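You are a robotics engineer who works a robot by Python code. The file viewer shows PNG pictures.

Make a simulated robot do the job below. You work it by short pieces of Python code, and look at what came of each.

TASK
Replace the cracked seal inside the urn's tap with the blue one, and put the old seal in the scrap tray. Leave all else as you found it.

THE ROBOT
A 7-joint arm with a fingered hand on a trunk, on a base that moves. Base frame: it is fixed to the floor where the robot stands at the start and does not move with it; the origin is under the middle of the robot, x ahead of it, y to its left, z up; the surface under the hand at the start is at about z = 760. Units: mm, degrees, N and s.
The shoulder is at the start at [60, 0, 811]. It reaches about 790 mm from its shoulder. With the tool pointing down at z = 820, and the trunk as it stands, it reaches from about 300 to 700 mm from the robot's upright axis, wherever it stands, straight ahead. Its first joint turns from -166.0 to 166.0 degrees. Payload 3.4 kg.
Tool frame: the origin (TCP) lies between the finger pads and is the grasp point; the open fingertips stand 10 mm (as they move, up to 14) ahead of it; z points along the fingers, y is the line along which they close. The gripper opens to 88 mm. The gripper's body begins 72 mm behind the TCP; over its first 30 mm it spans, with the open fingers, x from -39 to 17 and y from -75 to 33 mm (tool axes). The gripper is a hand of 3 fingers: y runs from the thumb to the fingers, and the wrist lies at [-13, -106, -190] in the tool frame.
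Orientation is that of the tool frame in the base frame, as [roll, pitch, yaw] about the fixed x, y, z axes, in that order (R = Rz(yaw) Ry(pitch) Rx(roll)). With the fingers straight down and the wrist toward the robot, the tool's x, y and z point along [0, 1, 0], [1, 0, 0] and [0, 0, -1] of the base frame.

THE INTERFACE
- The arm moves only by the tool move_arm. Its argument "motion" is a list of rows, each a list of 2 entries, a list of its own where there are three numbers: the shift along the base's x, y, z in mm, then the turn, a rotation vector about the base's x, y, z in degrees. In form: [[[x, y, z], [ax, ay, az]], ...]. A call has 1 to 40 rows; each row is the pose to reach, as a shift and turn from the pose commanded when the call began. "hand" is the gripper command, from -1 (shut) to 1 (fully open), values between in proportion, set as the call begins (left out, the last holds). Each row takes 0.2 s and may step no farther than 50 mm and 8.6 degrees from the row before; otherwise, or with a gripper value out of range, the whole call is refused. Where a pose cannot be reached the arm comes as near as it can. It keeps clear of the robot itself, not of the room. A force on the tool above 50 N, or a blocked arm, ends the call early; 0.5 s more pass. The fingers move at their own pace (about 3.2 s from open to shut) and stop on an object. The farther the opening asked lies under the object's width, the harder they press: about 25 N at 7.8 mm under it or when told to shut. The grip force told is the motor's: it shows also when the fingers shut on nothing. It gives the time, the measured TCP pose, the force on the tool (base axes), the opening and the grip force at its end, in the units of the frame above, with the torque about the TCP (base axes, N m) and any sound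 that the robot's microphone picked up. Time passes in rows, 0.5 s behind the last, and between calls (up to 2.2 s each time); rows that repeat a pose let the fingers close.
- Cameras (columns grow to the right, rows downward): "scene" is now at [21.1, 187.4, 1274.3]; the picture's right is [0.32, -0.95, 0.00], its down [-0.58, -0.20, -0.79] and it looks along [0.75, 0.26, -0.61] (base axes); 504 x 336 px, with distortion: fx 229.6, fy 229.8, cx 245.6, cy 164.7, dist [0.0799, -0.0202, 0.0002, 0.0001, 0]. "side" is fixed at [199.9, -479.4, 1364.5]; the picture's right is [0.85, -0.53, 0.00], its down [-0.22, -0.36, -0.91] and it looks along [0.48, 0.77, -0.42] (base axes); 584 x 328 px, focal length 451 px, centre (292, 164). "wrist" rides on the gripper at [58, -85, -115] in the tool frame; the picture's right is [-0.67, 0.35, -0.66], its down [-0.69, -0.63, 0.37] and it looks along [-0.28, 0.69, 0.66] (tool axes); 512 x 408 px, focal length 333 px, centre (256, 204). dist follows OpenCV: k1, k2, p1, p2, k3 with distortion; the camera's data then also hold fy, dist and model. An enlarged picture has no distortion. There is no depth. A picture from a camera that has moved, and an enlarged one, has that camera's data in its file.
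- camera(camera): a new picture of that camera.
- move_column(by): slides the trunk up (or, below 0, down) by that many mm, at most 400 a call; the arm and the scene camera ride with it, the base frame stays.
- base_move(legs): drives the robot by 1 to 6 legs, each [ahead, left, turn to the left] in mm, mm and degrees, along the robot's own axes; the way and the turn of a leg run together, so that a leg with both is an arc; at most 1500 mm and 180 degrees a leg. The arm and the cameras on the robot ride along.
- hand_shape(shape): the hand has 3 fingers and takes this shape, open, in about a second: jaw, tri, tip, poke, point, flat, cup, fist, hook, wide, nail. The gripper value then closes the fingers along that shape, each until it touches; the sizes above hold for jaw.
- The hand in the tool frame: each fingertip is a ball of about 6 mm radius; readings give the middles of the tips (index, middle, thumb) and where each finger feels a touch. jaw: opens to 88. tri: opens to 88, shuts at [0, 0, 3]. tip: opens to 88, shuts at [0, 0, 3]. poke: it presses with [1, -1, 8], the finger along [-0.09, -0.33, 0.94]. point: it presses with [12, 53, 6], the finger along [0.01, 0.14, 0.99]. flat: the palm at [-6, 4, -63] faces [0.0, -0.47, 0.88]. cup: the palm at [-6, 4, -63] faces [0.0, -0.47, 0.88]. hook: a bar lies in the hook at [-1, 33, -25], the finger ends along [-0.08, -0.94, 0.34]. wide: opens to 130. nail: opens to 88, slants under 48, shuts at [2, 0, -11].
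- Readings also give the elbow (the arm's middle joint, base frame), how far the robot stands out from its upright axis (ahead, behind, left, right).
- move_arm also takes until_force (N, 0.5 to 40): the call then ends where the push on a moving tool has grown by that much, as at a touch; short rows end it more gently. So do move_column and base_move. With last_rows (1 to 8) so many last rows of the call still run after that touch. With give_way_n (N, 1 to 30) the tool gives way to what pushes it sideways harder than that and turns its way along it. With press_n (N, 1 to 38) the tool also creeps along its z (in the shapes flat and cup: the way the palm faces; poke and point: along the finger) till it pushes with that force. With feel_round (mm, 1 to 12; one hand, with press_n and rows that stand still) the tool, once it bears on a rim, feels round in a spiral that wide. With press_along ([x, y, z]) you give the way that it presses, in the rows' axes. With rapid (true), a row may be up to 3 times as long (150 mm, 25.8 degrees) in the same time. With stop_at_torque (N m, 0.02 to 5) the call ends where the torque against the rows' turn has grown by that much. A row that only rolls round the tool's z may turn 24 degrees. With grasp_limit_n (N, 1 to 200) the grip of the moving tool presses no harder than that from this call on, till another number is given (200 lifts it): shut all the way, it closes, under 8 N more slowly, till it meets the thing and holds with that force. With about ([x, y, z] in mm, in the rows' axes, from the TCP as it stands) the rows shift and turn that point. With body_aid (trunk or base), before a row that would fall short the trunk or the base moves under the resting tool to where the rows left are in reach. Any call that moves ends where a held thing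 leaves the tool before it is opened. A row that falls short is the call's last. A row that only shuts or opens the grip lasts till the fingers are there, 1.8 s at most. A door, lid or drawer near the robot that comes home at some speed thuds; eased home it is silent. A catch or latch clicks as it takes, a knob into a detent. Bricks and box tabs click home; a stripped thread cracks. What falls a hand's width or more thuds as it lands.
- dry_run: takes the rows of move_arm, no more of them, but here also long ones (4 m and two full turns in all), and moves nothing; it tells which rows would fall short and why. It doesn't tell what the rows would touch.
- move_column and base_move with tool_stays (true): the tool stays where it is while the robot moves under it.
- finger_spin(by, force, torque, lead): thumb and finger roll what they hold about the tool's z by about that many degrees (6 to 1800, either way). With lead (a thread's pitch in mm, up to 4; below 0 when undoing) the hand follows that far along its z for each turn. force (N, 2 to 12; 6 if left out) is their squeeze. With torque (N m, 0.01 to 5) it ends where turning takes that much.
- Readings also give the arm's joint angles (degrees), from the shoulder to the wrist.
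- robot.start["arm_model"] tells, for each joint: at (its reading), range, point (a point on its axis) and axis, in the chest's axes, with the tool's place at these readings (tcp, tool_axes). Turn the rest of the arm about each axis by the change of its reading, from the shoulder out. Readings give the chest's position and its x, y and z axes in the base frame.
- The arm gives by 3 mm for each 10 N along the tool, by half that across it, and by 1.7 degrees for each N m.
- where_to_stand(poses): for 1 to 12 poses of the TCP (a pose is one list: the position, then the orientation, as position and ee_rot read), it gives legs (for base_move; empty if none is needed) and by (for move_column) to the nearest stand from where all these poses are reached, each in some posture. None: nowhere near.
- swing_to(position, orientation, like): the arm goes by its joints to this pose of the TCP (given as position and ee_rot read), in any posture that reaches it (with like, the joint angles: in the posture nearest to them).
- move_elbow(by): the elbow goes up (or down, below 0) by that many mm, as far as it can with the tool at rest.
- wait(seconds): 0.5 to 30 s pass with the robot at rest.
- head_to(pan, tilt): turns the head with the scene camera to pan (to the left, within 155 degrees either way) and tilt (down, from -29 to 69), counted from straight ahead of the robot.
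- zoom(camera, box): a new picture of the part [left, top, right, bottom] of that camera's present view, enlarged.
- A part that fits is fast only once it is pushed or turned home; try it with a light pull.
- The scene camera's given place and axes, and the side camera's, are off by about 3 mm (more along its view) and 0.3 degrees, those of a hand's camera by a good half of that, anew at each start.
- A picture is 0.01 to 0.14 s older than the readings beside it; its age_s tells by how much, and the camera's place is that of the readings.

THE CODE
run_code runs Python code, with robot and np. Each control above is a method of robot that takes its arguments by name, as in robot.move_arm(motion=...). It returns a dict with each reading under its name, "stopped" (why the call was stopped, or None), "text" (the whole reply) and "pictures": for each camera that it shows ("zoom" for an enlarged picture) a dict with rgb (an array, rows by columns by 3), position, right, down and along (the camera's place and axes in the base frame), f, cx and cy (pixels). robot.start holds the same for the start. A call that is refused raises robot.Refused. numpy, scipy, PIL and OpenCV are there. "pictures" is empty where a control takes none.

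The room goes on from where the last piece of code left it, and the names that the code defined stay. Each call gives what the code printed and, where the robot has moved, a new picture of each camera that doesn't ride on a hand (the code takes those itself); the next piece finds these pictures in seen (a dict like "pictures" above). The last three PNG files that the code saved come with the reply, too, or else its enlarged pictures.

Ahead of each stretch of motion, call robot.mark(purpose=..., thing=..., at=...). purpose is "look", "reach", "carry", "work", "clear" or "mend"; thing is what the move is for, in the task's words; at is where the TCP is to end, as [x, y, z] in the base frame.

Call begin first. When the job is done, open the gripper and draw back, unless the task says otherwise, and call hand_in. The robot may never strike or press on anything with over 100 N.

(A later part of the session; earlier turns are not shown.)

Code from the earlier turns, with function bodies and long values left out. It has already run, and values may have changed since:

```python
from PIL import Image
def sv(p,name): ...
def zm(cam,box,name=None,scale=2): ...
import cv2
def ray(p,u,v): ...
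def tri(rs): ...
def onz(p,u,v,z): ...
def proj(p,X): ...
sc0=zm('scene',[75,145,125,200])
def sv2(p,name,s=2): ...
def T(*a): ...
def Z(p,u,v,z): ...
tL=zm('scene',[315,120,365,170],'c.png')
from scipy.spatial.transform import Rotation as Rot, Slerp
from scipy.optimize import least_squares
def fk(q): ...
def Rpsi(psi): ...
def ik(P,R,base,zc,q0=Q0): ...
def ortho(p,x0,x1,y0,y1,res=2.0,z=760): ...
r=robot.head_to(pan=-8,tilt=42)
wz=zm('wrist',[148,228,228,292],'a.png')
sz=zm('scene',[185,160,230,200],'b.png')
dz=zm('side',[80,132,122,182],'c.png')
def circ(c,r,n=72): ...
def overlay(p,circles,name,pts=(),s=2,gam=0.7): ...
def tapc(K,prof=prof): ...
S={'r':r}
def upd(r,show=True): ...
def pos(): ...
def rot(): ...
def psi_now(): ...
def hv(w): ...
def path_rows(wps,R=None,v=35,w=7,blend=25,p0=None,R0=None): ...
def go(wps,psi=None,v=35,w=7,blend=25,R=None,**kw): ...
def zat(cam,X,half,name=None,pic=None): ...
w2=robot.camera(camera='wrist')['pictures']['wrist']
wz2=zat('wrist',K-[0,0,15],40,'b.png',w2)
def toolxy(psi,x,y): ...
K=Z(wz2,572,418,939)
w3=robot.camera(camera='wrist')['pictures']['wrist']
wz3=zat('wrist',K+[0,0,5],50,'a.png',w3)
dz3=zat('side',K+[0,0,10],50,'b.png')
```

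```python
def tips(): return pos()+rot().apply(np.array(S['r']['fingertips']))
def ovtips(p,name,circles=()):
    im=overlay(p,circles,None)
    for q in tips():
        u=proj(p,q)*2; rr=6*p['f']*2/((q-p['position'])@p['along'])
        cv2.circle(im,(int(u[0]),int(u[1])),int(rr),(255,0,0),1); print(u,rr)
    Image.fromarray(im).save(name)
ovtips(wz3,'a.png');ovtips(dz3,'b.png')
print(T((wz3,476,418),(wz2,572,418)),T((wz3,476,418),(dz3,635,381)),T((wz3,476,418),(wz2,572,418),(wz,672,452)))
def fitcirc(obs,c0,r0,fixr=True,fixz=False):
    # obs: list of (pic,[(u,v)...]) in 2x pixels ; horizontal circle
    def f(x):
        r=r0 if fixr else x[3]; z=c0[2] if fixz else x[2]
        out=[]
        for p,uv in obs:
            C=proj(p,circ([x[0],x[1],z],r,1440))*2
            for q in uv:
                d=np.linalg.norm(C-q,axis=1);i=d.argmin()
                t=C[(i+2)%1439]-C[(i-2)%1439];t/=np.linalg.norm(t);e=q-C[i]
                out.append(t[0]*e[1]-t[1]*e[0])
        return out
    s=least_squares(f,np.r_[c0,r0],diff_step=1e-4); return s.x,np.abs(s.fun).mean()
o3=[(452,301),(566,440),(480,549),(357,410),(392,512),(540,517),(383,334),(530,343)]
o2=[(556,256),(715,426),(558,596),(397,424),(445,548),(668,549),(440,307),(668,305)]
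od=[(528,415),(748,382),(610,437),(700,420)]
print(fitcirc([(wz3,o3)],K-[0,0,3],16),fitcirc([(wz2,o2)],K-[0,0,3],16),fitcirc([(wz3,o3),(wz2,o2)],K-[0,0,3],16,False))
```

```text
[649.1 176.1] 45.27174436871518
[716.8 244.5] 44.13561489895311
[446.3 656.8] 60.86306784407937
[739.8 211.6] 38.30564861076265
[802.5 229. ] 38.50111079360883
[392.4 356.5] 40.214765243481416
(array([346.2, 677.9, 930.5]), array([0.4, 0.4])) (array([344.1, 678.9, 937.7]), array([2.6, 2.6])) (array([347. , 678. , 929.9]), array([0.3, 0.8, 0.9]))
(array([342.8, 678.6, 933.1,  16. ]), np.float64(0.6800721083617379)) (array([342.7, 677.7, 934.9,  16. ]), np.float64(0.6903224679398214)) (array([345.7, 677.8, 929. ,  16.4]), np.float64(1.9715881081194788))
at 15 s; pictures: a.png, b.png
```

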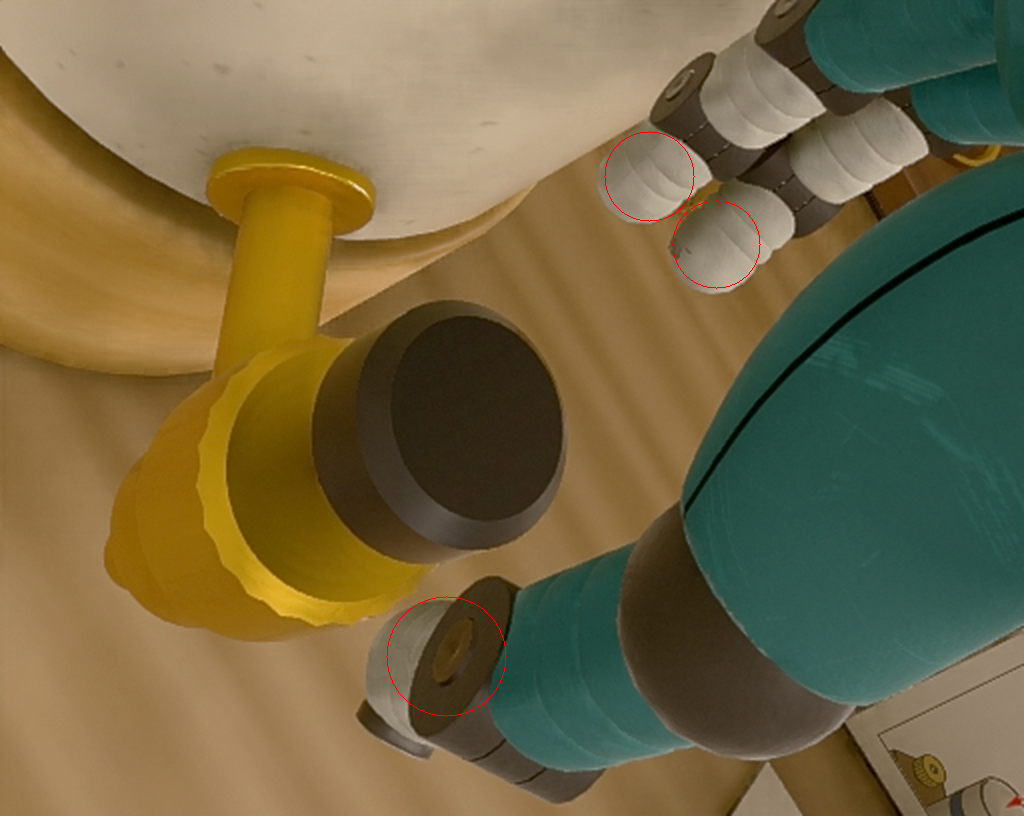

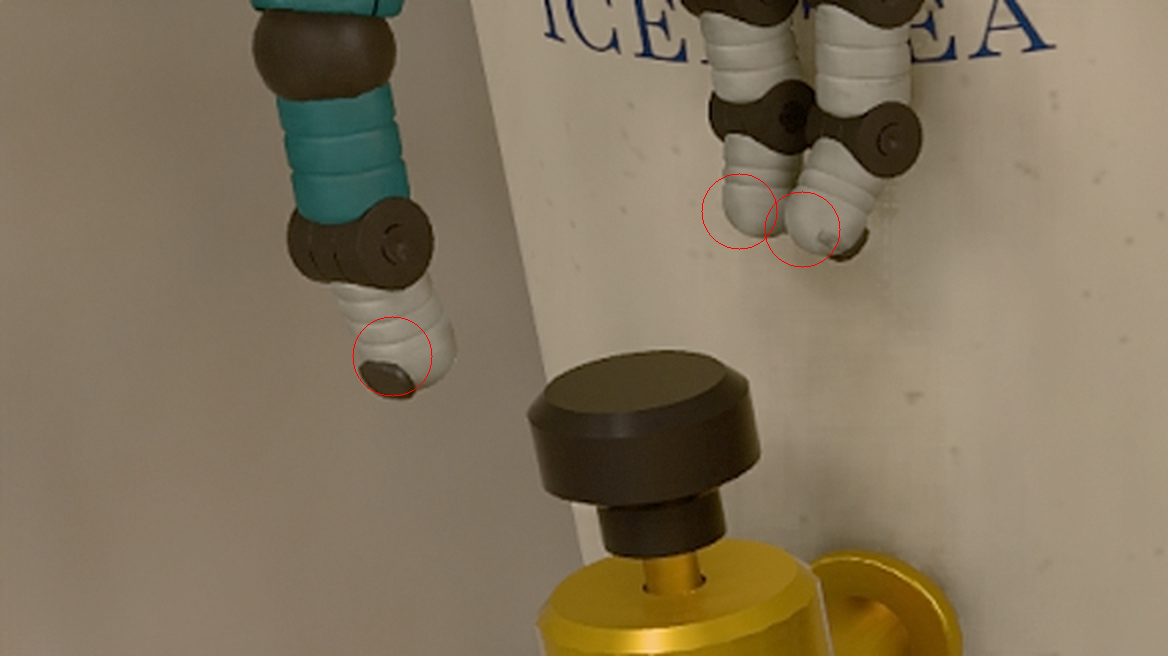

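```python
print(T((wz3,480,416),(dz3,613,394)))
K=np.array([342.8,678.6,936.])
tgt=K-toolxy(28,-1.5,1.1)+[0,0,-5.5]; print(tgt)
go(tgt,psi=28,v=15)
def still(n=1,**kw): return upd(robot.move_arm(motion=[[[0,0,0],[0,0,0]]]*n,**kw))
r=still(1,hand=hv(22))
print(r['text'])
wz4=zat('wrist',K-[0,0,10],45,'a.png')
dz4=zat('side',K-[0,0,10],45,'b.png')
```

```text
(array([342.3, 678.8, 937.7]), array([0.5, 0.5]))
[341.1 679.4 930.5]
t:16.1 | position:[343.7, 678.9, 931.0] | ee_rot:[-179.7, -0.2, 118.1] | ft_force:[0.8, -0.1, 0.5] | ft_torque:[-0.02, 0.02, 0.0] | width:57.3 | grasp_force:0.0 | fingertips:[[5.0, 33.8, 2.9], [-8.9, 34.2, 3.3], [-0.6, -33.3, 2.8]] | joint angles:[-15.3, 1.0, 7.3, 104.3, -3.9, 38.0, 6.3] {"joints allow a turn about the tool's z of": [120.0, -120.0]}
t:17.8 | position:[344.1, 679.4, 930.1] | ee_rot:[-179.7, -0.2, 118.0] | ft_force:[0.6, -0.1, 0.1] | ft_torque:[-0.01, 0.04, -0.03] | width:22.4 | grasp_force:5.4 | fingertips:[[4.3, 18.5, 4.6], [-9.1, 18.3, 3.4], [-0.1, -20.8, 3.2]] | joint angles:[-15.4, 1.2, 7.4, 104.2, -4.0, 38.0, 6.5] {'mean force': [-0.17, 0.15, 0.09], 'touch': [[5.2, 13.9, 2.8], [-8.1, 14.6, 2.8], [0.3, -17.2, 3.5]], "joints allow a turn about the tool's z of": [120.0, -120.0]}
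t: 17.8
position: [344.1, 679.4, 930.1]
ee_rot: [-179.7, -0.2, 118.0]
ft_force: [0.6, -0.1, 0.1]
mean force: [-0.17, 0.15, 0.09]
ft_torque: [-0.01, 0.04, -0.03]
width: 22.4
grasp_force: 5.4
shape: jaw
fingertips: [[4.3, 18.5, 4.6], [-9.1, 18.3, 3.4], [-0.1, -20.8, 3.2]]
touch: [[5.2, 13.9, 2.8], [-8.1, 14.6, 2.8], [0.3, -17.2, 3.5]]
joint angles: [-15.4, 1.2, 7.4, 104.2, -4.0, 38.0, 6.5]
elbow: [-2.9, 455.3, 1171.7]
joints allow a turn about the tool's z of: [120.0, -120.0]
trunk travel left (down, up): [-384.0, 206.0]
robot x, y, heading: [-98.8, 420.8, 9.4]
stands out: [528.0, 245.0, 257.0, 256.0]
chest position: [-96.9, 424.2, 909.9]
chest axes: [[0.9863, 0.1653, 0.0003], [-0.1653, 0.9863, -0.0008], [-0.0005, 0.0007, 1.0]]
head pan, tilt: [-8.0, 42.0]
at 18 s; pictures: scene, side, a.png, b.png
```

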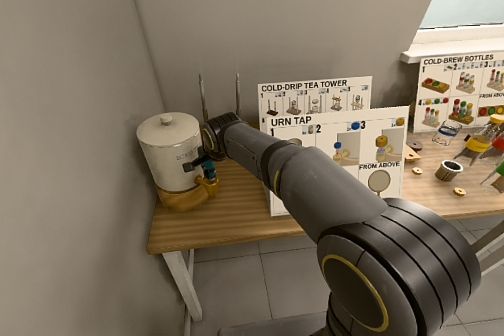

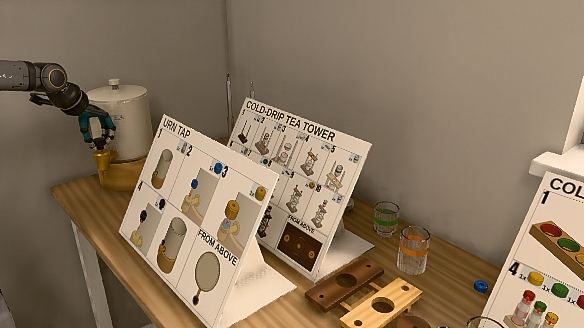

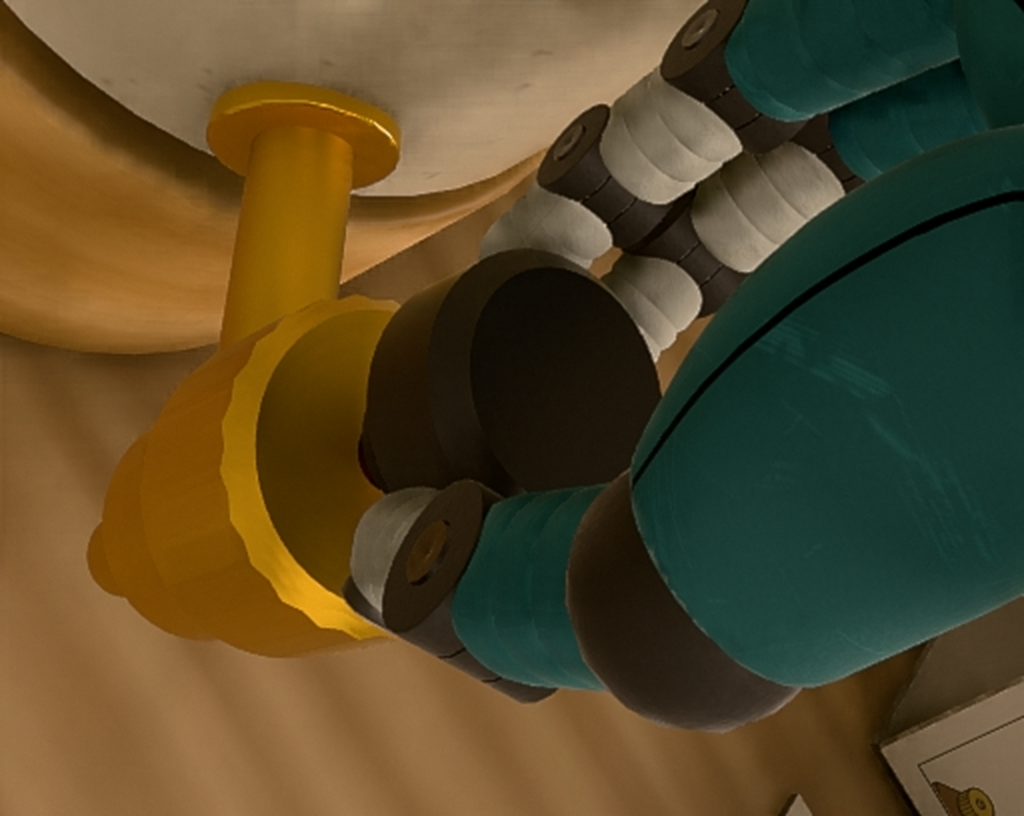

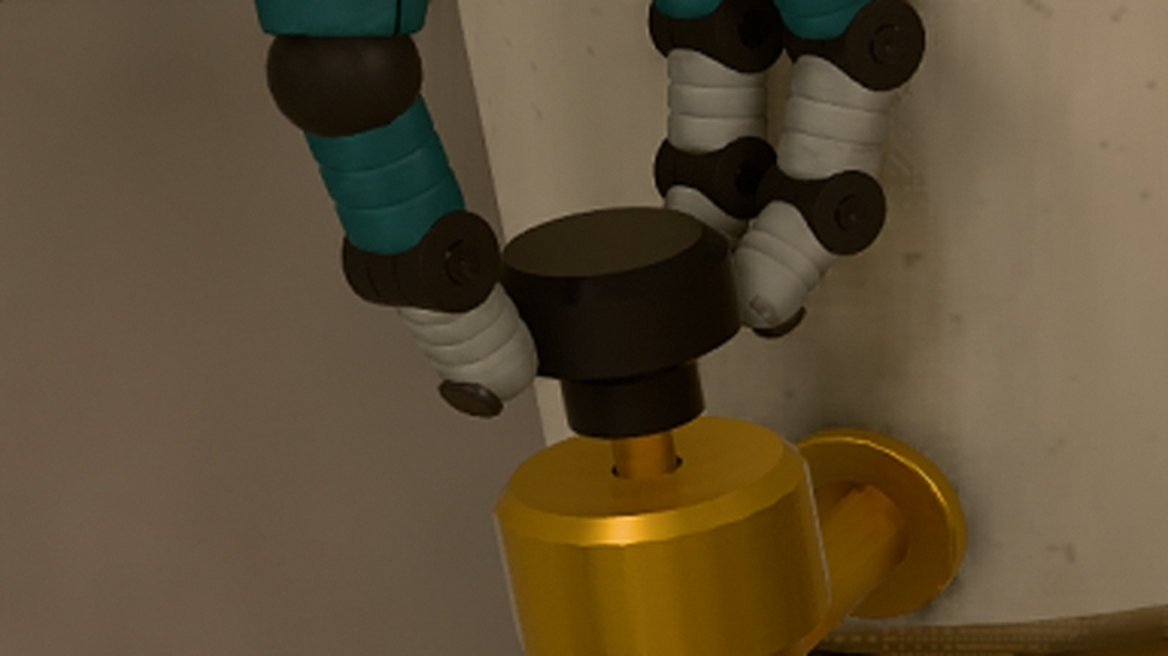

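```python
robot.mark(purpose='work',thing="tap's knob",at=[343.5,679.5,965])
r=still(1,hand=-1,grasp_limit_n=18)
knob_pose=(pos(),rot(),np.array(r['fingertips']))
wz_knob=zm('wrist',[120,170,340,345],'c.png')
r=upd(robot.move_arm(motion=[[[0,0,z],[0,0,0]] for z in (1.5,3,4.5,6,8)],until_force=20))
zm('wrist',[120,170,340,345],'a.png')
zat('side',K-[0,0,10],45,'b.png');
```

```text
t:18.6 | position:[343.7, 679.7, 929.7] | ee_rot:[-179.6, -0.2, 118.0] | ft_force:[-0.6, 0.6, 0.3] | ft_torque:[0.02, 0.0, -0.04] | width:23.6 | grasp_force:12.3 | fingertips:[[4.5, 17.0, 2.9], [-10.1, 17.2, 3.2], [0.9, -19.8, 1.8]] | joint angles:[-15.4, 1.1, 7.4, 104.3, -4.0, 37.9, 6.5] {'mean force': [0.22, 0.83, -0.22], 'touch': [[4.7, 13.8, 3.4], [-8.7, 13.9, 2.6], [0.1, -16.3, 1.4]], "joints allow a turn about the tool's z of": [120.0, -120.0]}
t:20.0 | position:[343.0, 679.7, 939.5] | ee_rot:[-179.7, -0.2, 118.0] | ft_force:[0.2, 0.8, -0.2] | ft_torque:[0.01, 0.01, -0.03] | width:21.4 | grasp_force:12.6 | fingertips:[[4.5, 17.0, 2.9], [-9.2, 16.7, 4.4], [0.1, -20.0, 3.2]] | joint angles:[-15.3, 0.9, 7.4, 102.9, -3.8, 39.5, 6.2] {'touch': [[4.7, 13.9, 3.4], [-7.8, 13.5, 2.9], [-1.4, -17.4, 2.3]], "joints allow a turn about the tool's z of": [110.0, -120.0], 'heard': 'pop'}
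at 20 s; pictures: scene, side, c.png, a.png, b.png
```

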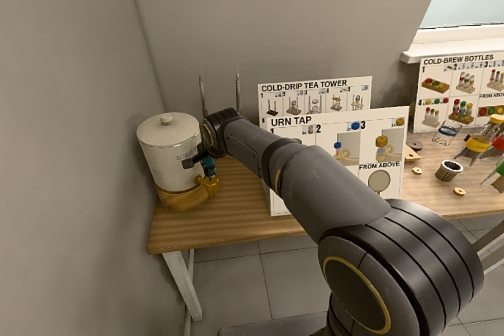

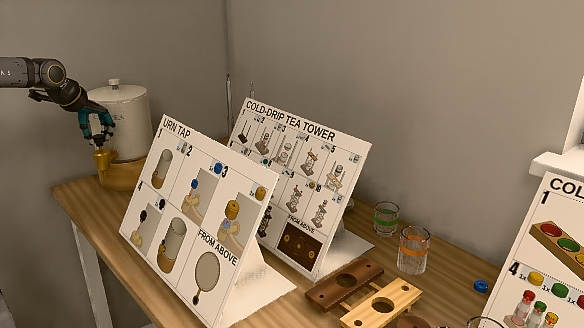

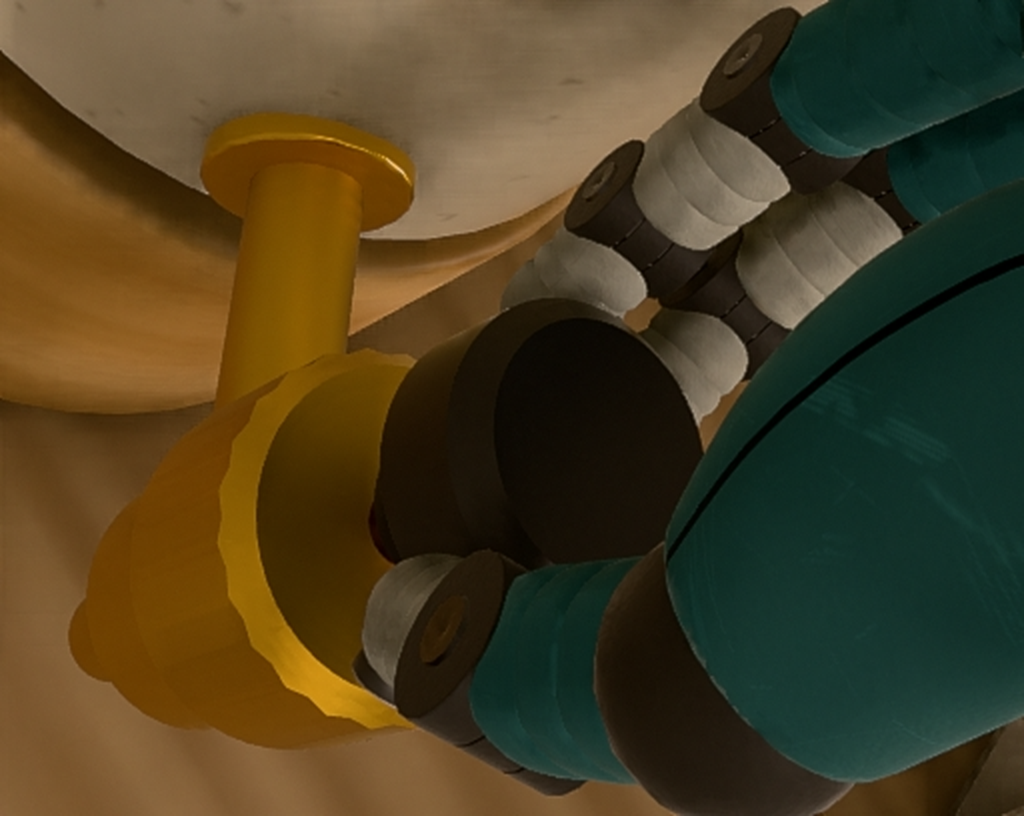

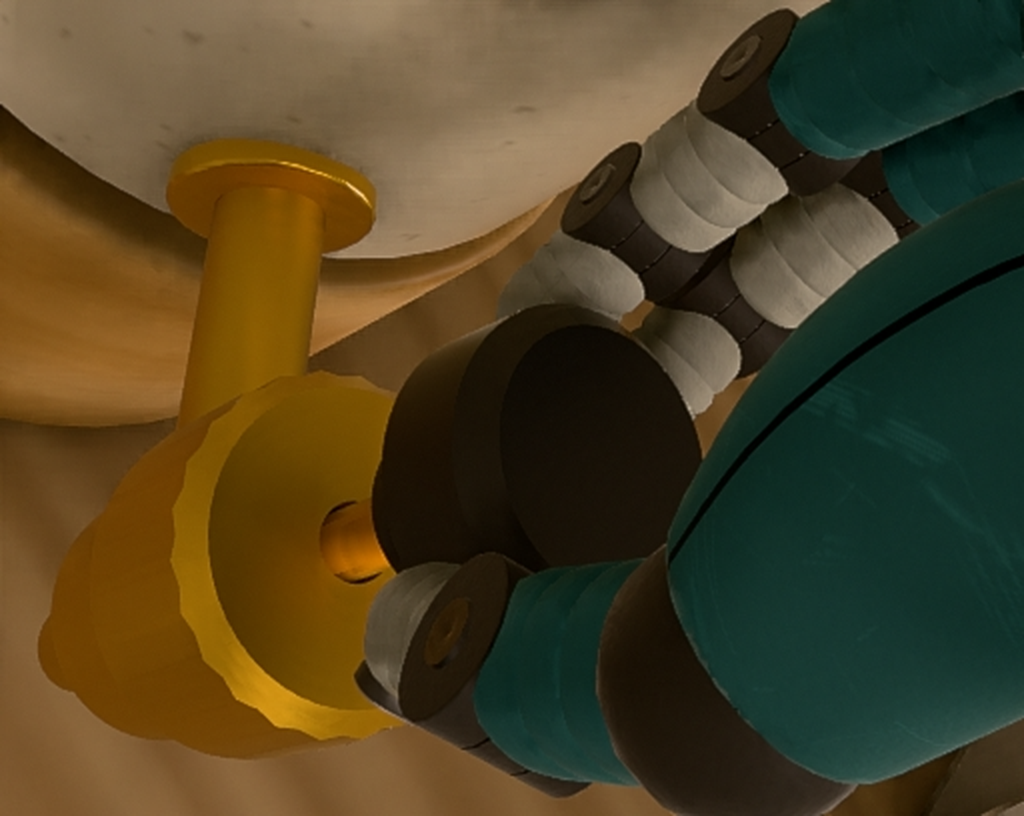

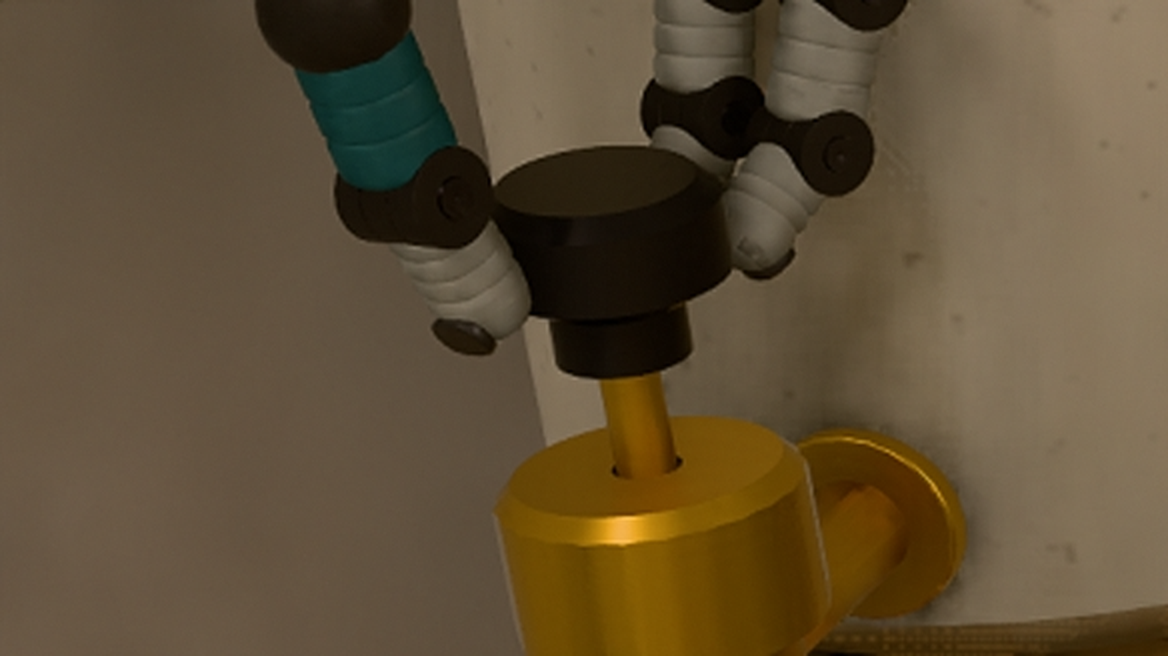

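```python
robot.mark(purpose='carry',thing="tap's knob",at=[305,590,778])
p=pos()
go([[p[0],p[1],972],[305,590,965],[305,590,789]],psi=28,v=30,blend=16)
w5=robot.camera(camera='wrist')['pictures']['wrist']
zm('wrist',[120,170,340,345],'a.png')
dz5=zat('side',pos(),45,'b.png');
dstem=zat('side',K-[0,0,25],40,'c.png');
```

```text
t:22.7 | position:[306.3, 588.7, 788.9] | ee_rot:[-179.8, 0.3, 118.1] | ft_force:[0.7, -0.2, 0.5] | ft_torque:[0.03, -0.01, -0.02] | width:23.4 | grasp_force:12.7 | fingertips:[[4.5, 17.0, 2.9], [-8.5, 17.2, 3.4], [0.3, -21.0, 2.4]] | joint angles:[-17.5, -1.5, -6.4, 135.7, 24.1, 10.1, -30.0] {'touch': [[3.7, 13.4, 2.7], [-8.4, 13.1, 3.1], [-1.7, -16.7, 2.1]], "joints allow a turn about the tool's z of": [0.0, 0.0]}
at 23 s; pictures: scene, side, a.png, b.png, c.png
```

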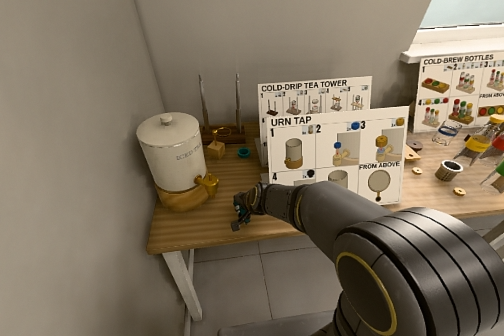

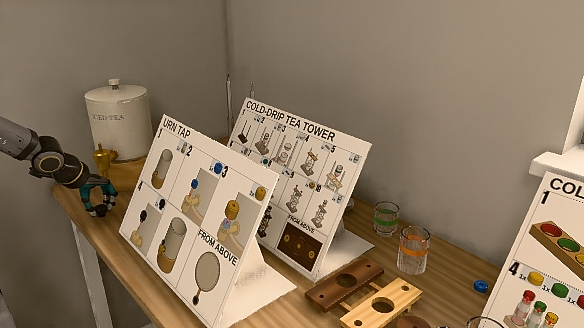

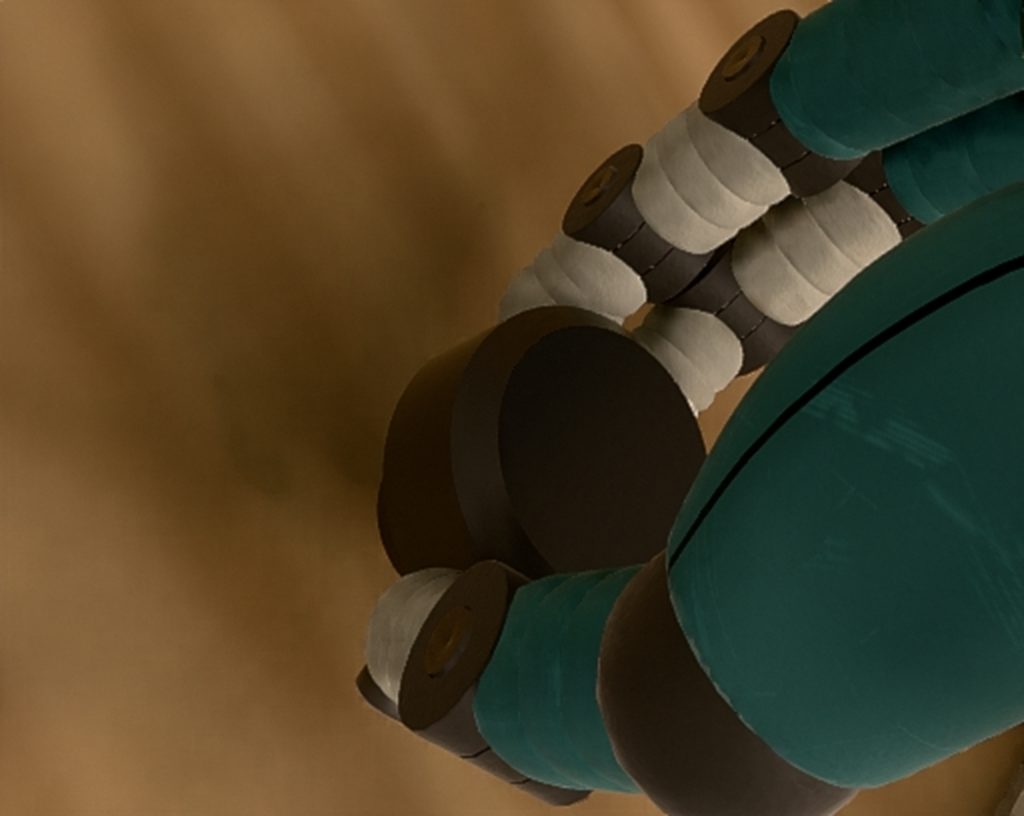

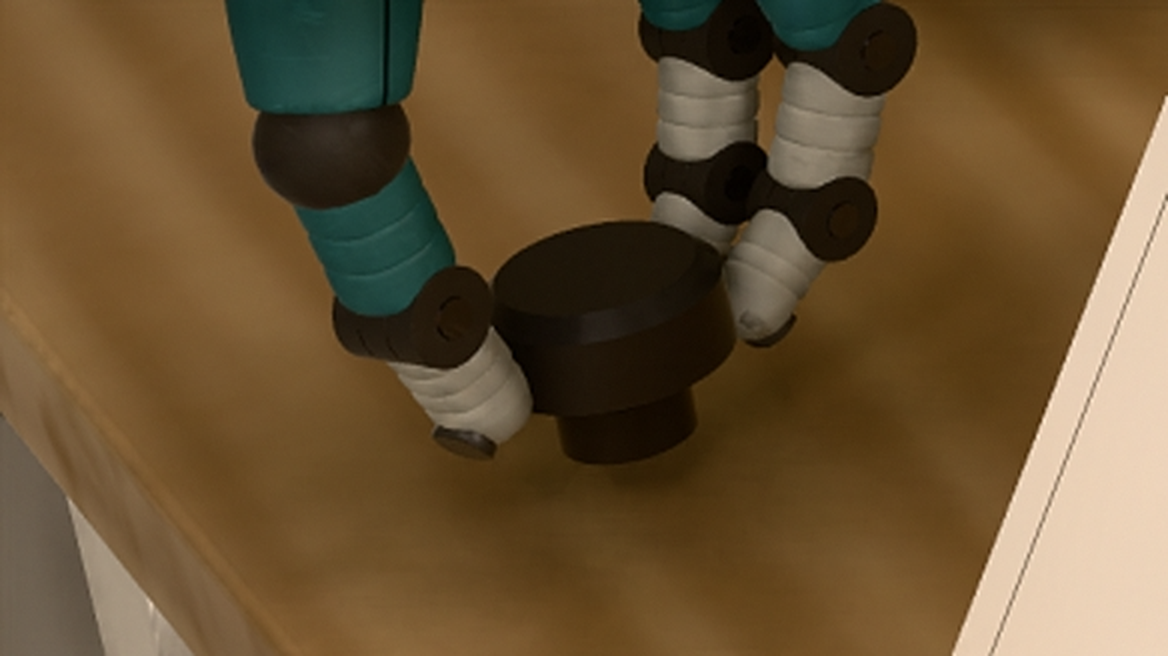

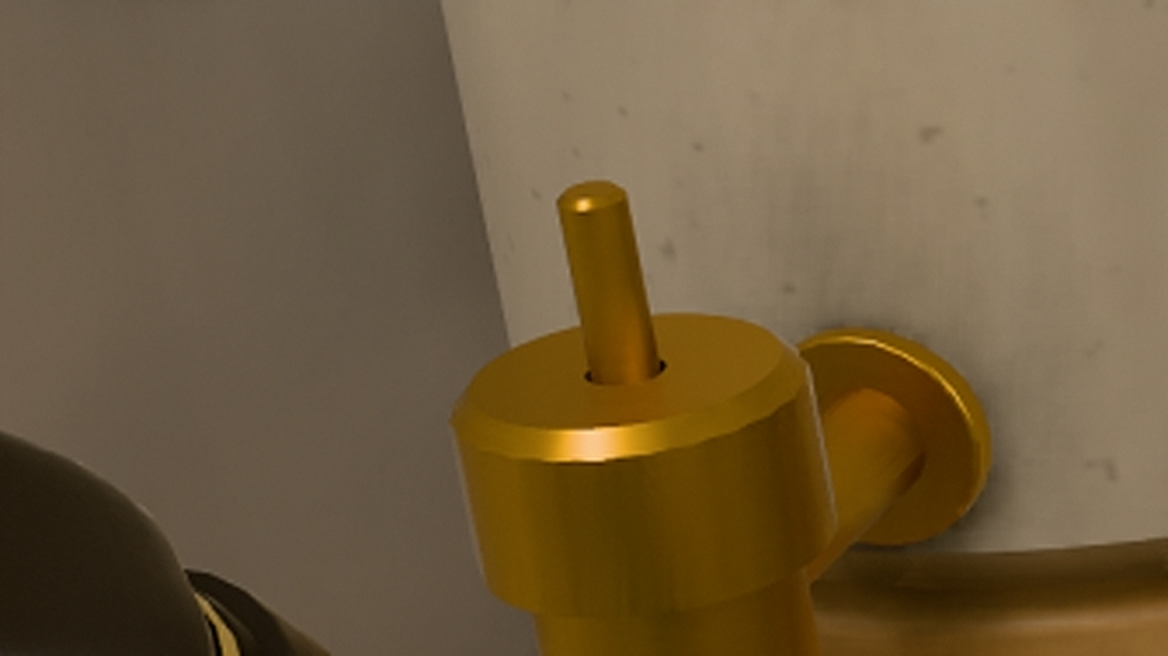

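```python
def vrows(dz,step,dx=0,dy=0):
    n=max(1,int(np.ceil(abs(dz)/step)))
    return [[[dx*(i+1)/n,dy*(i+1)/n,dz*(i+1)/n],[0,0,0]] for i in range(n)]
r=upd(robot.move_arm(motion=[[[0,0,z],[0,0,0]] for z in (-3,-6,-7.5,-9,-10,-11,-12,-13,-14,-15,-16)],until_force=2.0))
zat('side',pos(),45,'b.png');zm('wrist',[120,170,340,345],'a.png');
```

```text
t:25.2 | position:[305.1, 588.3, 776.1] | ee_rot:[-179.8, 0.3, 118.2] | ft_force:[0.1, -0.5, 0.6] | ft_torque:[-0.04, 0.0, 0.02] | width:24.0 | grasp_force:13.9 | fingertips:[[3.5, 15.3, 1.9], [-8.5, 17.2, 3.4], [0.1, -21.4, 1.7]] | joint angles:[-17.9, 0.3, -6.8, 136.5, 34.1, 7.8, -40.1] {'stopped': "stopped in row 10: the force on the tool changed by as much as was asked; the commanded pose now lies on the row's line, as far along as the tool got", 'touch': [[3.9, 13.5, 3.2], [-8.3, 13.4, 3.2], [-1.4, -17.4, 1.5]], "joints allow a turn about the tool's z of": [0.0, 0.0], 'stopped in row 10': "the force on the tool changed by as much as was asked; the commanded pose now lies on the row's line, as far along as the tool got"}
at 25 s; pictures: scene, side, b.png, a.png
```

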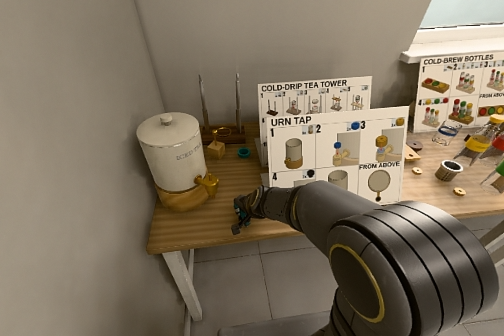

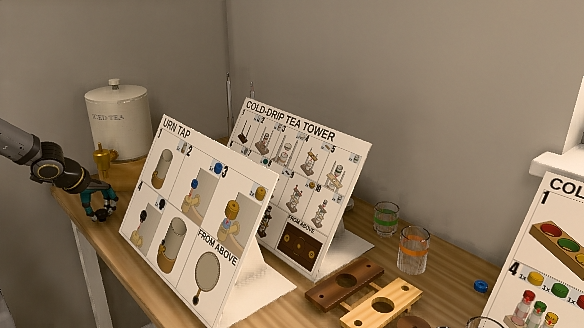

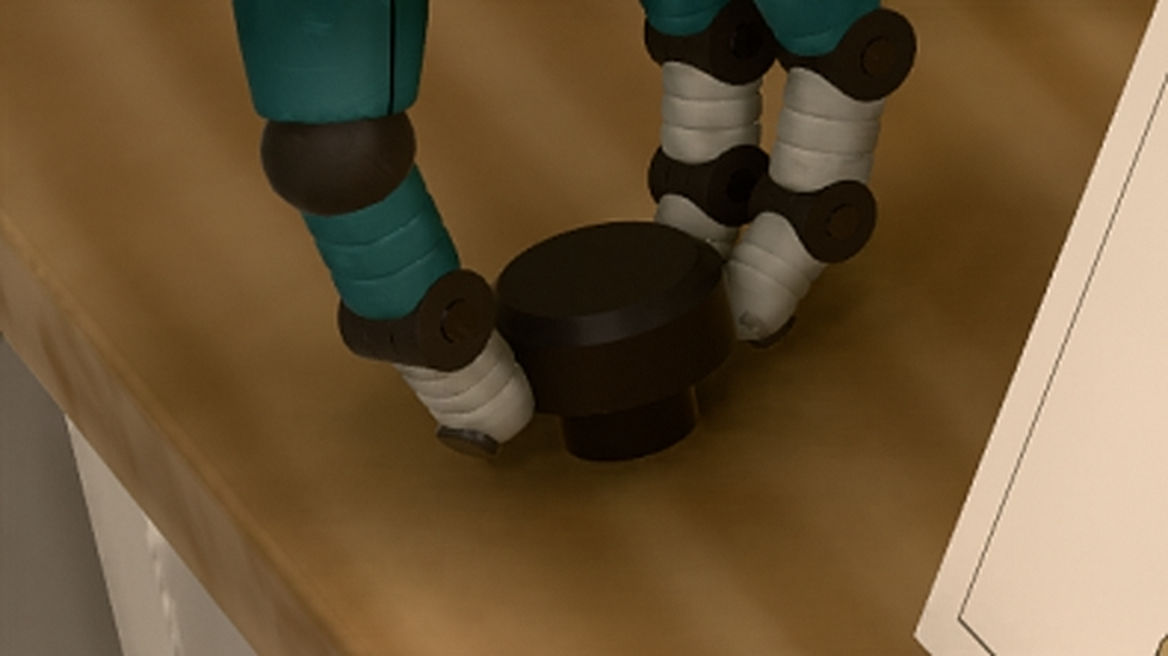

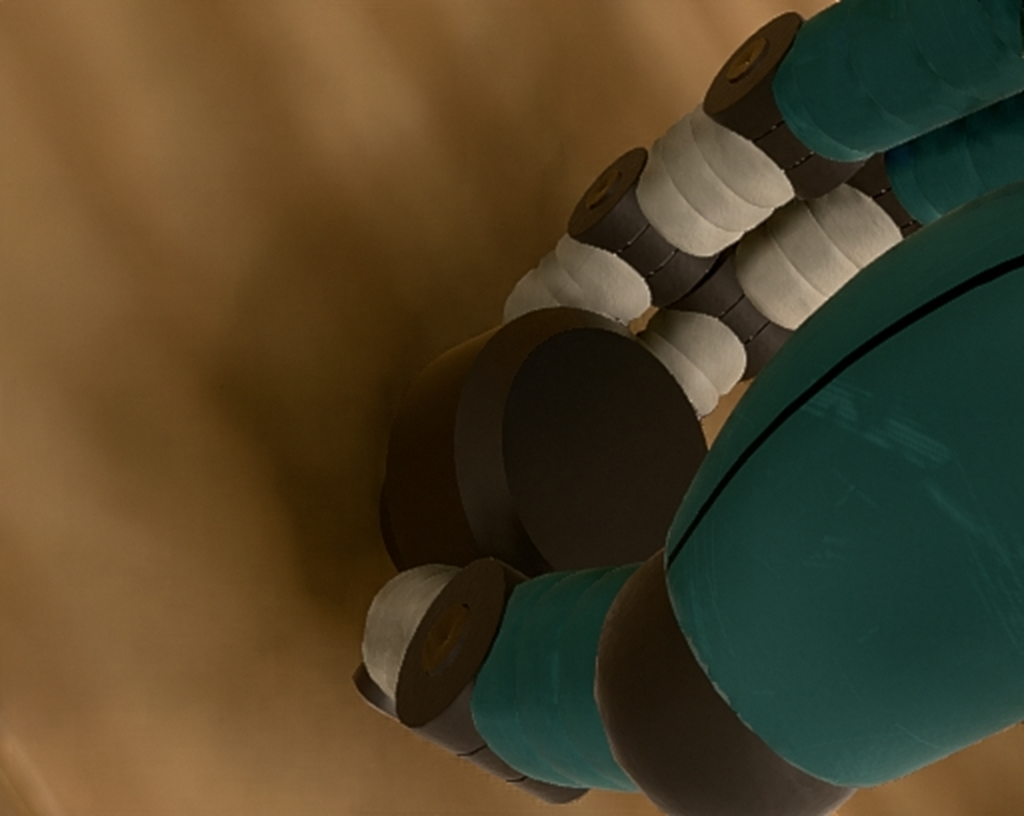

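```python
knob_set=(pos(),rot())
def path_rows(wps,R=None,v=35,w=7,blend=25,p0=None,R0=None,win=(0,1)):
    p0=pos() if p0 is None else np.array(p0,float); R0=rot() if R0 is None else R0
    P=[p0]+[np.array(x,float) for x in wps]
    pts=[P[0]]
    for i in range(1,len(P)-1):
        a,b,c=P[i-1],P[i],P[i+1]
        la,lc=np.linalg.norm(b-a),np.linalg.norm(c-b)
        d=min(blend,la/2,lc/2)
        s,e=b+(a-b)/la*d,b+(c-b)/lc*d
        for t in np.linspace(0,1,9): pts.append((1-t)**2*s+2*t*(1-t)*b+t*t*e)
    pts.append(P[-1]);pts=np.array(pts)
    L=np.r_[0,np.cumsum(np.linalg.norm(np.diff(pts,axis=0),axis=1))]
    rv=np.zeros(3) if R is None else np.degrees((Rot.from_matrix(R)*R0.inv()).as_rotvec())
    need=max(L[-1]/v,np.linalg.norm(rv)/w/(win[1]-win[0]),1e-6)
    n=1
    while True:
        wt=np.minimum(1,np.minimum(np.arange(1,n+1),np.arange(n,0,-1))/2.5)
        if wt.sum()>=need: break
        n+=1
    s=np.cumsum(wt)/wt.sum()
    return [[[float(np.interp(x*L[-1],L,pts[:,k])-p0[k]) for k in range(3)],(rv*np.clip((x-win[0])/(win[1]-win[0]),0,1)).tolist()] for x in s]
def go(wps,psi=None,v=35,w=7,blend=25,R=None,win=(0,1),dry=False,**kw):
    if np.ndim(wps)==1: wps=[wps]
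    if psi is not None: R=Rpsi(psi)
    rows=path_rows(wps,R,v,w,blend,win=win)
    if dry: print(len(rows),robot.dry_run(motion=rows)['text']); return
    return upd(robot.move_arm(motion=rows,**kw))
def upd(r,show=True):
    S['r']=r
    if show:
        keys=['t','position','ee_rot','ft_force','ft_torque','width','grasp_force','fingertips','joint angles']
        skip=set(keys)|{'text','pictures','elbow','trunk travel left (down, up)','stands out','chest position','chest axes','head pan, tilt','shape','robot x, y, heading'}
        print(' | '.join(f"{k}:{np.array(r[k]).tolist()}" for k in keys if k in r), {k:v for k,v in r.items() if k not in skip and v is not None and not k.startswith('stopped ')})
    return r
AXS=np.array([343.7,677.9,0])
robot.mark(purpose='clear',thing="tap's knob",at=list(pos()))
still(1,hand=hv(56))
robot.mark(purpose='reach',thing="tap's brass cap",at=[344.5,679.5,895])
p=pos(); t=AXS-toolxy(-30,-1.7,-0.5)
go([[p[0],p[1],850],[p[0]+8,p[1]+18,950],t+[0,0,952],t+[0,0,920]],psi=-30,win=(0.2,0.92),w=8,blend=20)
zm('wrist',[100,140,360,350],'a.png')
zat('side',[325,640,850],120,'b.png');
```

```text
t:26.6 | position:[305.1, 588.3, 775.9] | ee_rot:[-179.8, 0.3, 118.1] | ft_force:[-0.1, 0.3, 0.8] | ft_torque:[-0.02, -0.02, 0.01] | width:55.7 | grasp_force:0.1 | fingertips:[[5.1, 34.6, 3.0], [-9.9, 32.8, 3.2], [0.3, -35.1, 3.4]] | joint angles:[-17.9, 0.4, -6.8, 136.5, 34.1, 7.8, -40.1] {'mean force': [-0.04, 0.3, 0.67], "joints allow a turn about the tool's z of": [0.0, 0.0]}
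t:29.4 | position:[346.0, 679.5, 919.0] | ee_rot:[179.7, -0.1, 60.1] | ft_force:[0.0, -0.7, 0.2] | ft_torque:[-0.01, 0.01, 0.01] | width:56.0 | grasp_force:0.0 | fingertips:[[5.1, 34.6, 3.0], [-9.9, 32.8, 3.2], [0.3, -35.1, 3.4]] | joint angles:[-7.6, 16.2, 33.6, 91.0, -47.8, 73.5, 92.5] {"joints allow a turn about the tool's z of": [60.0, -180.0]}
at 29 s; pictures: scene, side, a.png, b.png
```

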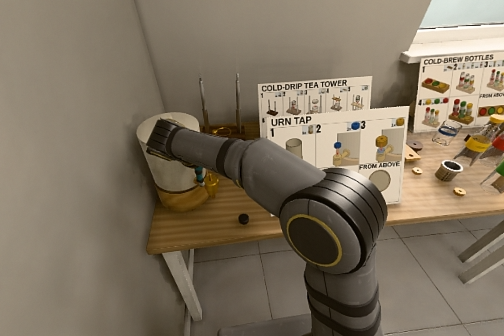

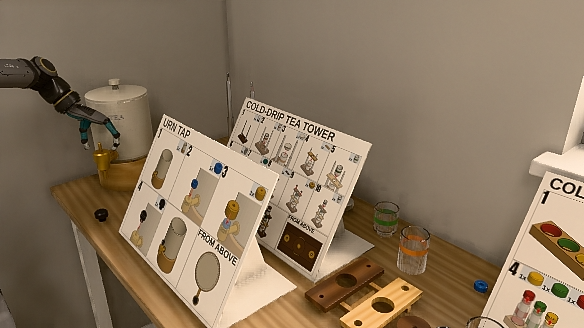

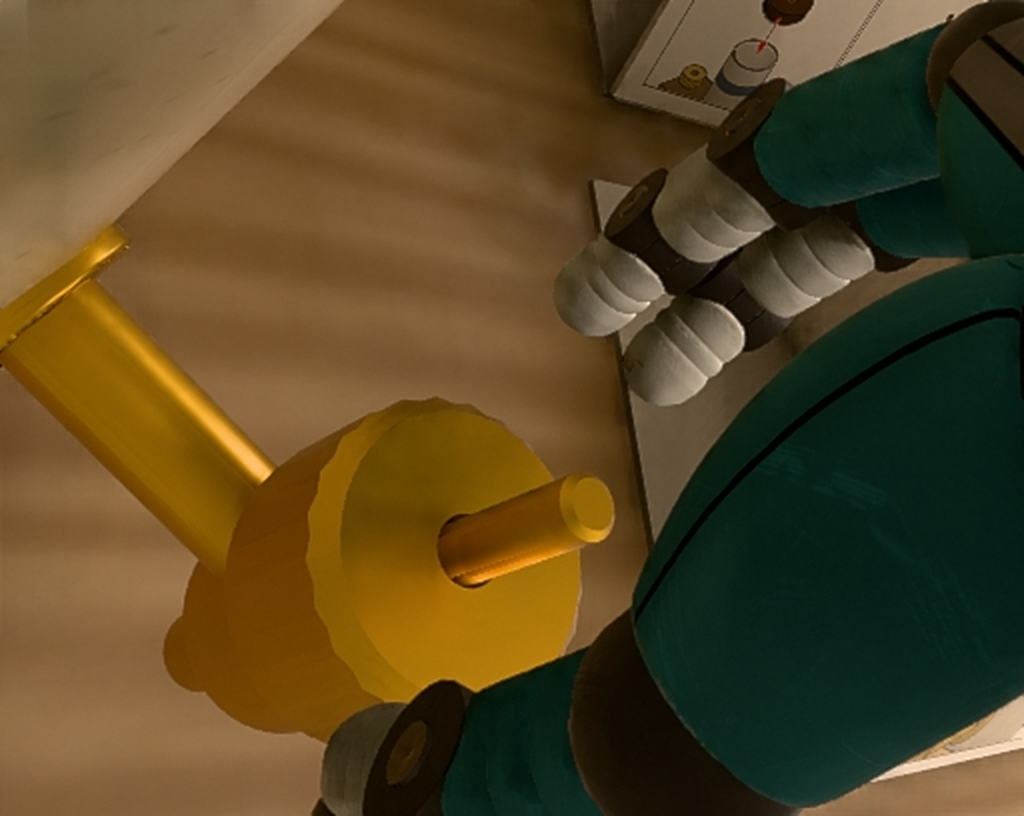

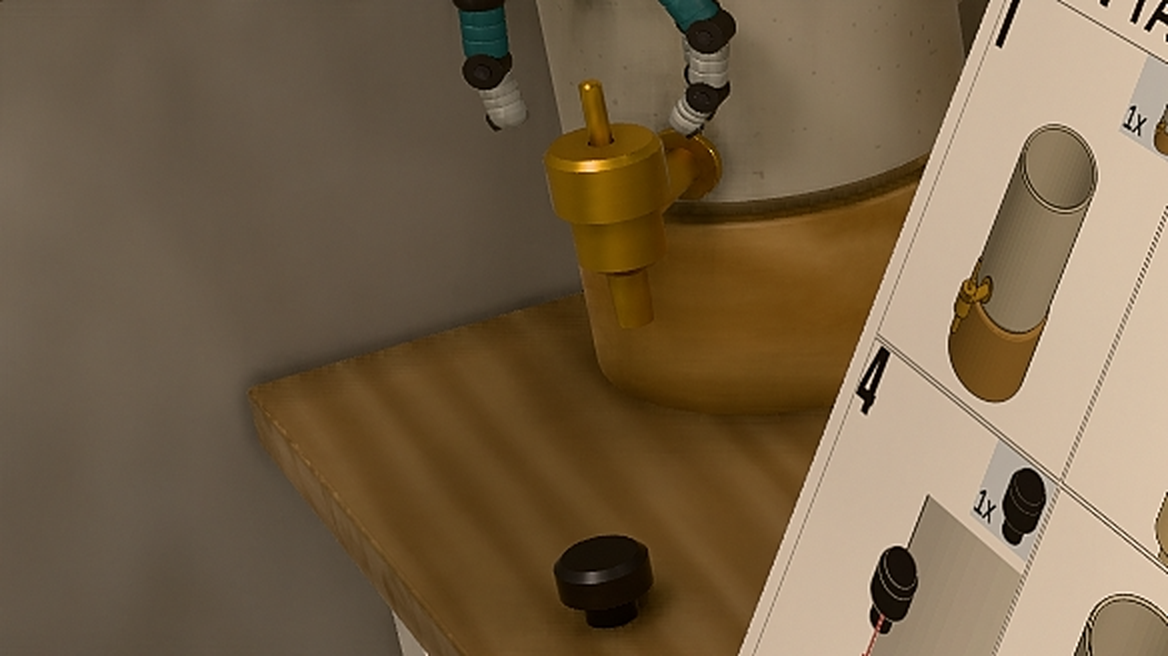

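```python
w6=robot.camera(camera='wrist')['pictures']['wrist']; sv2(w6,'a.png')
wz6=zm('wrist',[100,140,360,350])
print('stem top',T((wz6,593,505),(dstem,591-27,190+16)), 'cap top',T((wz6,470,550),(dstem,625-27,372+16)))
print(Z(wz6,593,505,924.5),Z(wz6,470,550,902.5))
capt3=[(228,468),(250,385),(305,350),(250,545),(295,588),(350,599),(400,580)]
capt6=[(341,540),(358,460),(400,418),(450,410),(500,435),(358,625),(400,678)]
print(fitcirc([(wz3,capt3),(wz6,capt6)],np.array([343,678,902.]),17.5,False))
zm('wrist',[200,40,420,200],'b.png');
```

```text
stem top (array([342.6, 680.8, 927.1]), array([0.6, 0.6])) cap top (array([342.6, 680.5, 903.2]), array([0.3, 0.3]))
[343.  678.7 924.5] [342.5 680.1 902.5]
(array([343.6, 679.1, 899.5,  18. ]), np.float64(2.6099947525481295))
at 29 s; pictures: a.png, b.png
```

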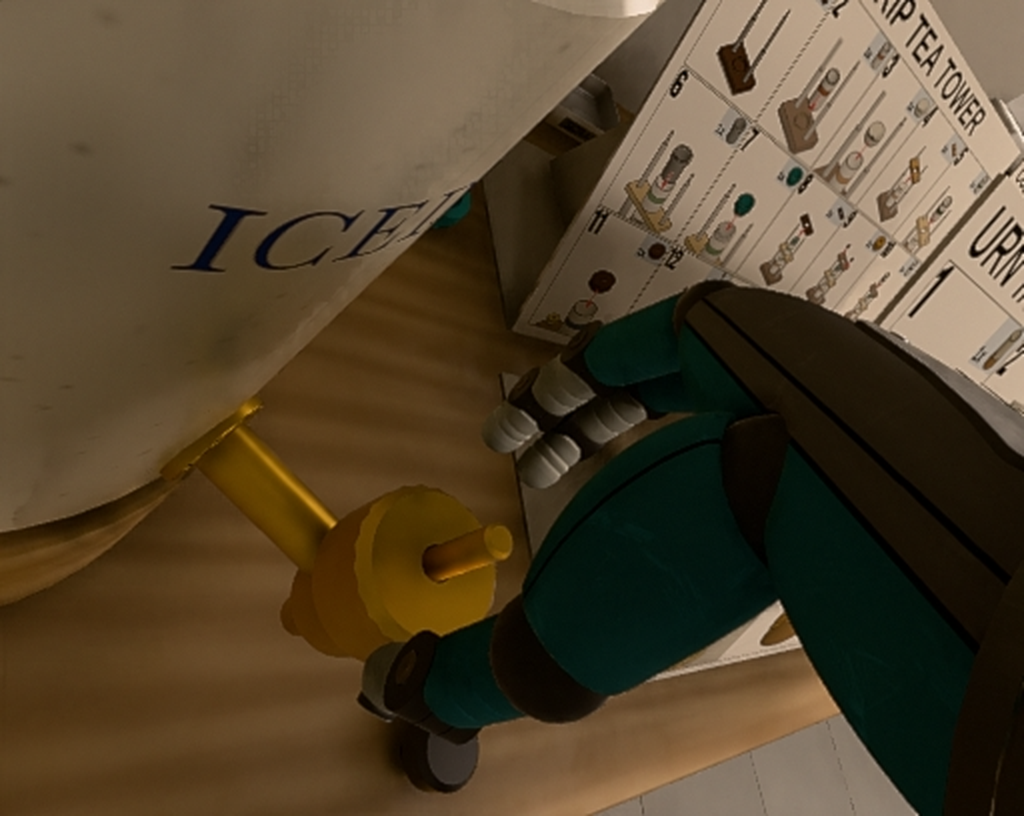

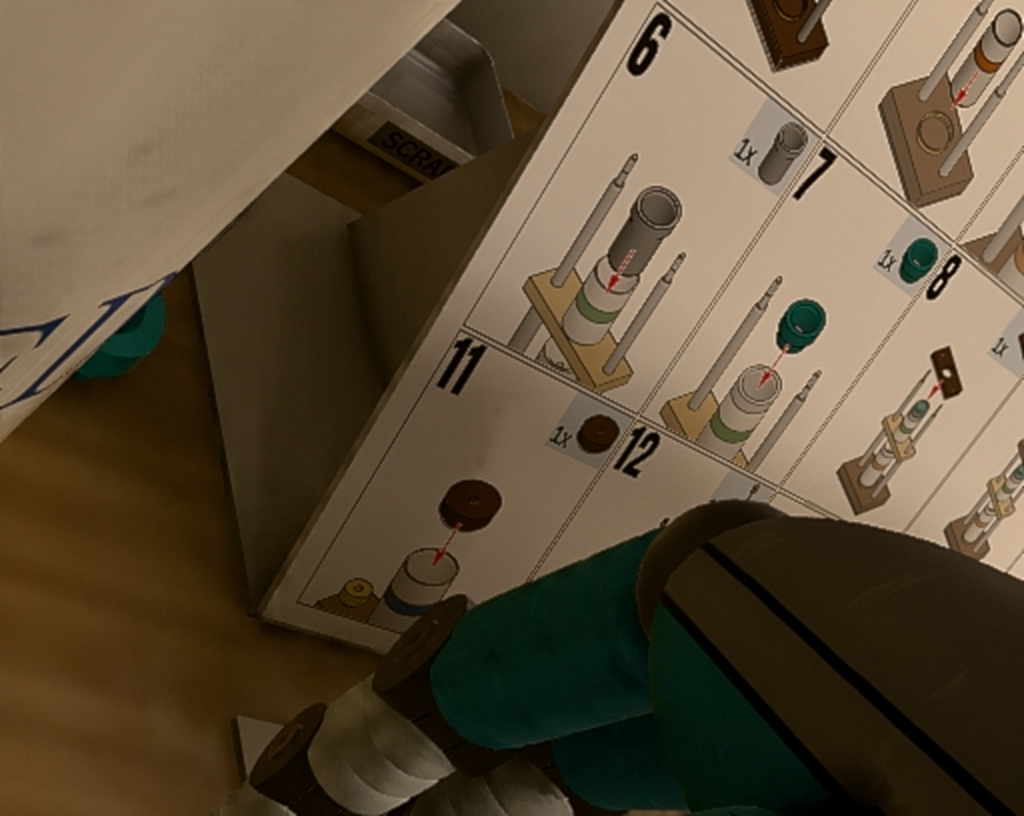

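```python
wt1=zm('wrist',[255,22,335,92]); overlay(wt1,[],'a.png',gam=0.55)
wb=zm('wrist',[200,40,420,200])
ZT=757
for n,(u,v) in dict(front_a=(332,129),front_b=(423,184),foot_corner=(286,173),fin_back=(350,226),card_BL=(258,617),table_back=(506,89),table_back2=(546,117)).items():
    print(n,Z(wb,u,v,ZT))
print(Z(wb,372,92,ZT+25),Z(wb,474,156,ZT+25),Z(wb,450,19,ZT+25),Z(wb,490,55,ZT+25),Z(wb,513,137,ZT+25))
```

```text
front_a [800.7 472.5 757. ]
front_b [808.4 421.3 757. ]
foot_corner [757.1 498.6 757. ]
fin_back [752.5 467.1 757. ]
card_BL [555.7 521.2 757. ]
table_back [922.6 351.7 757. ]
table_back2 [927.1 322.1 757. ]
[793.6 476.4 782. ] [803.  419.2 782. ] [882.9 422.2 782. ] [881.4 397.5 782. ] [836.3 390.3 782. ]
at 29 s; pictures: a.png
```

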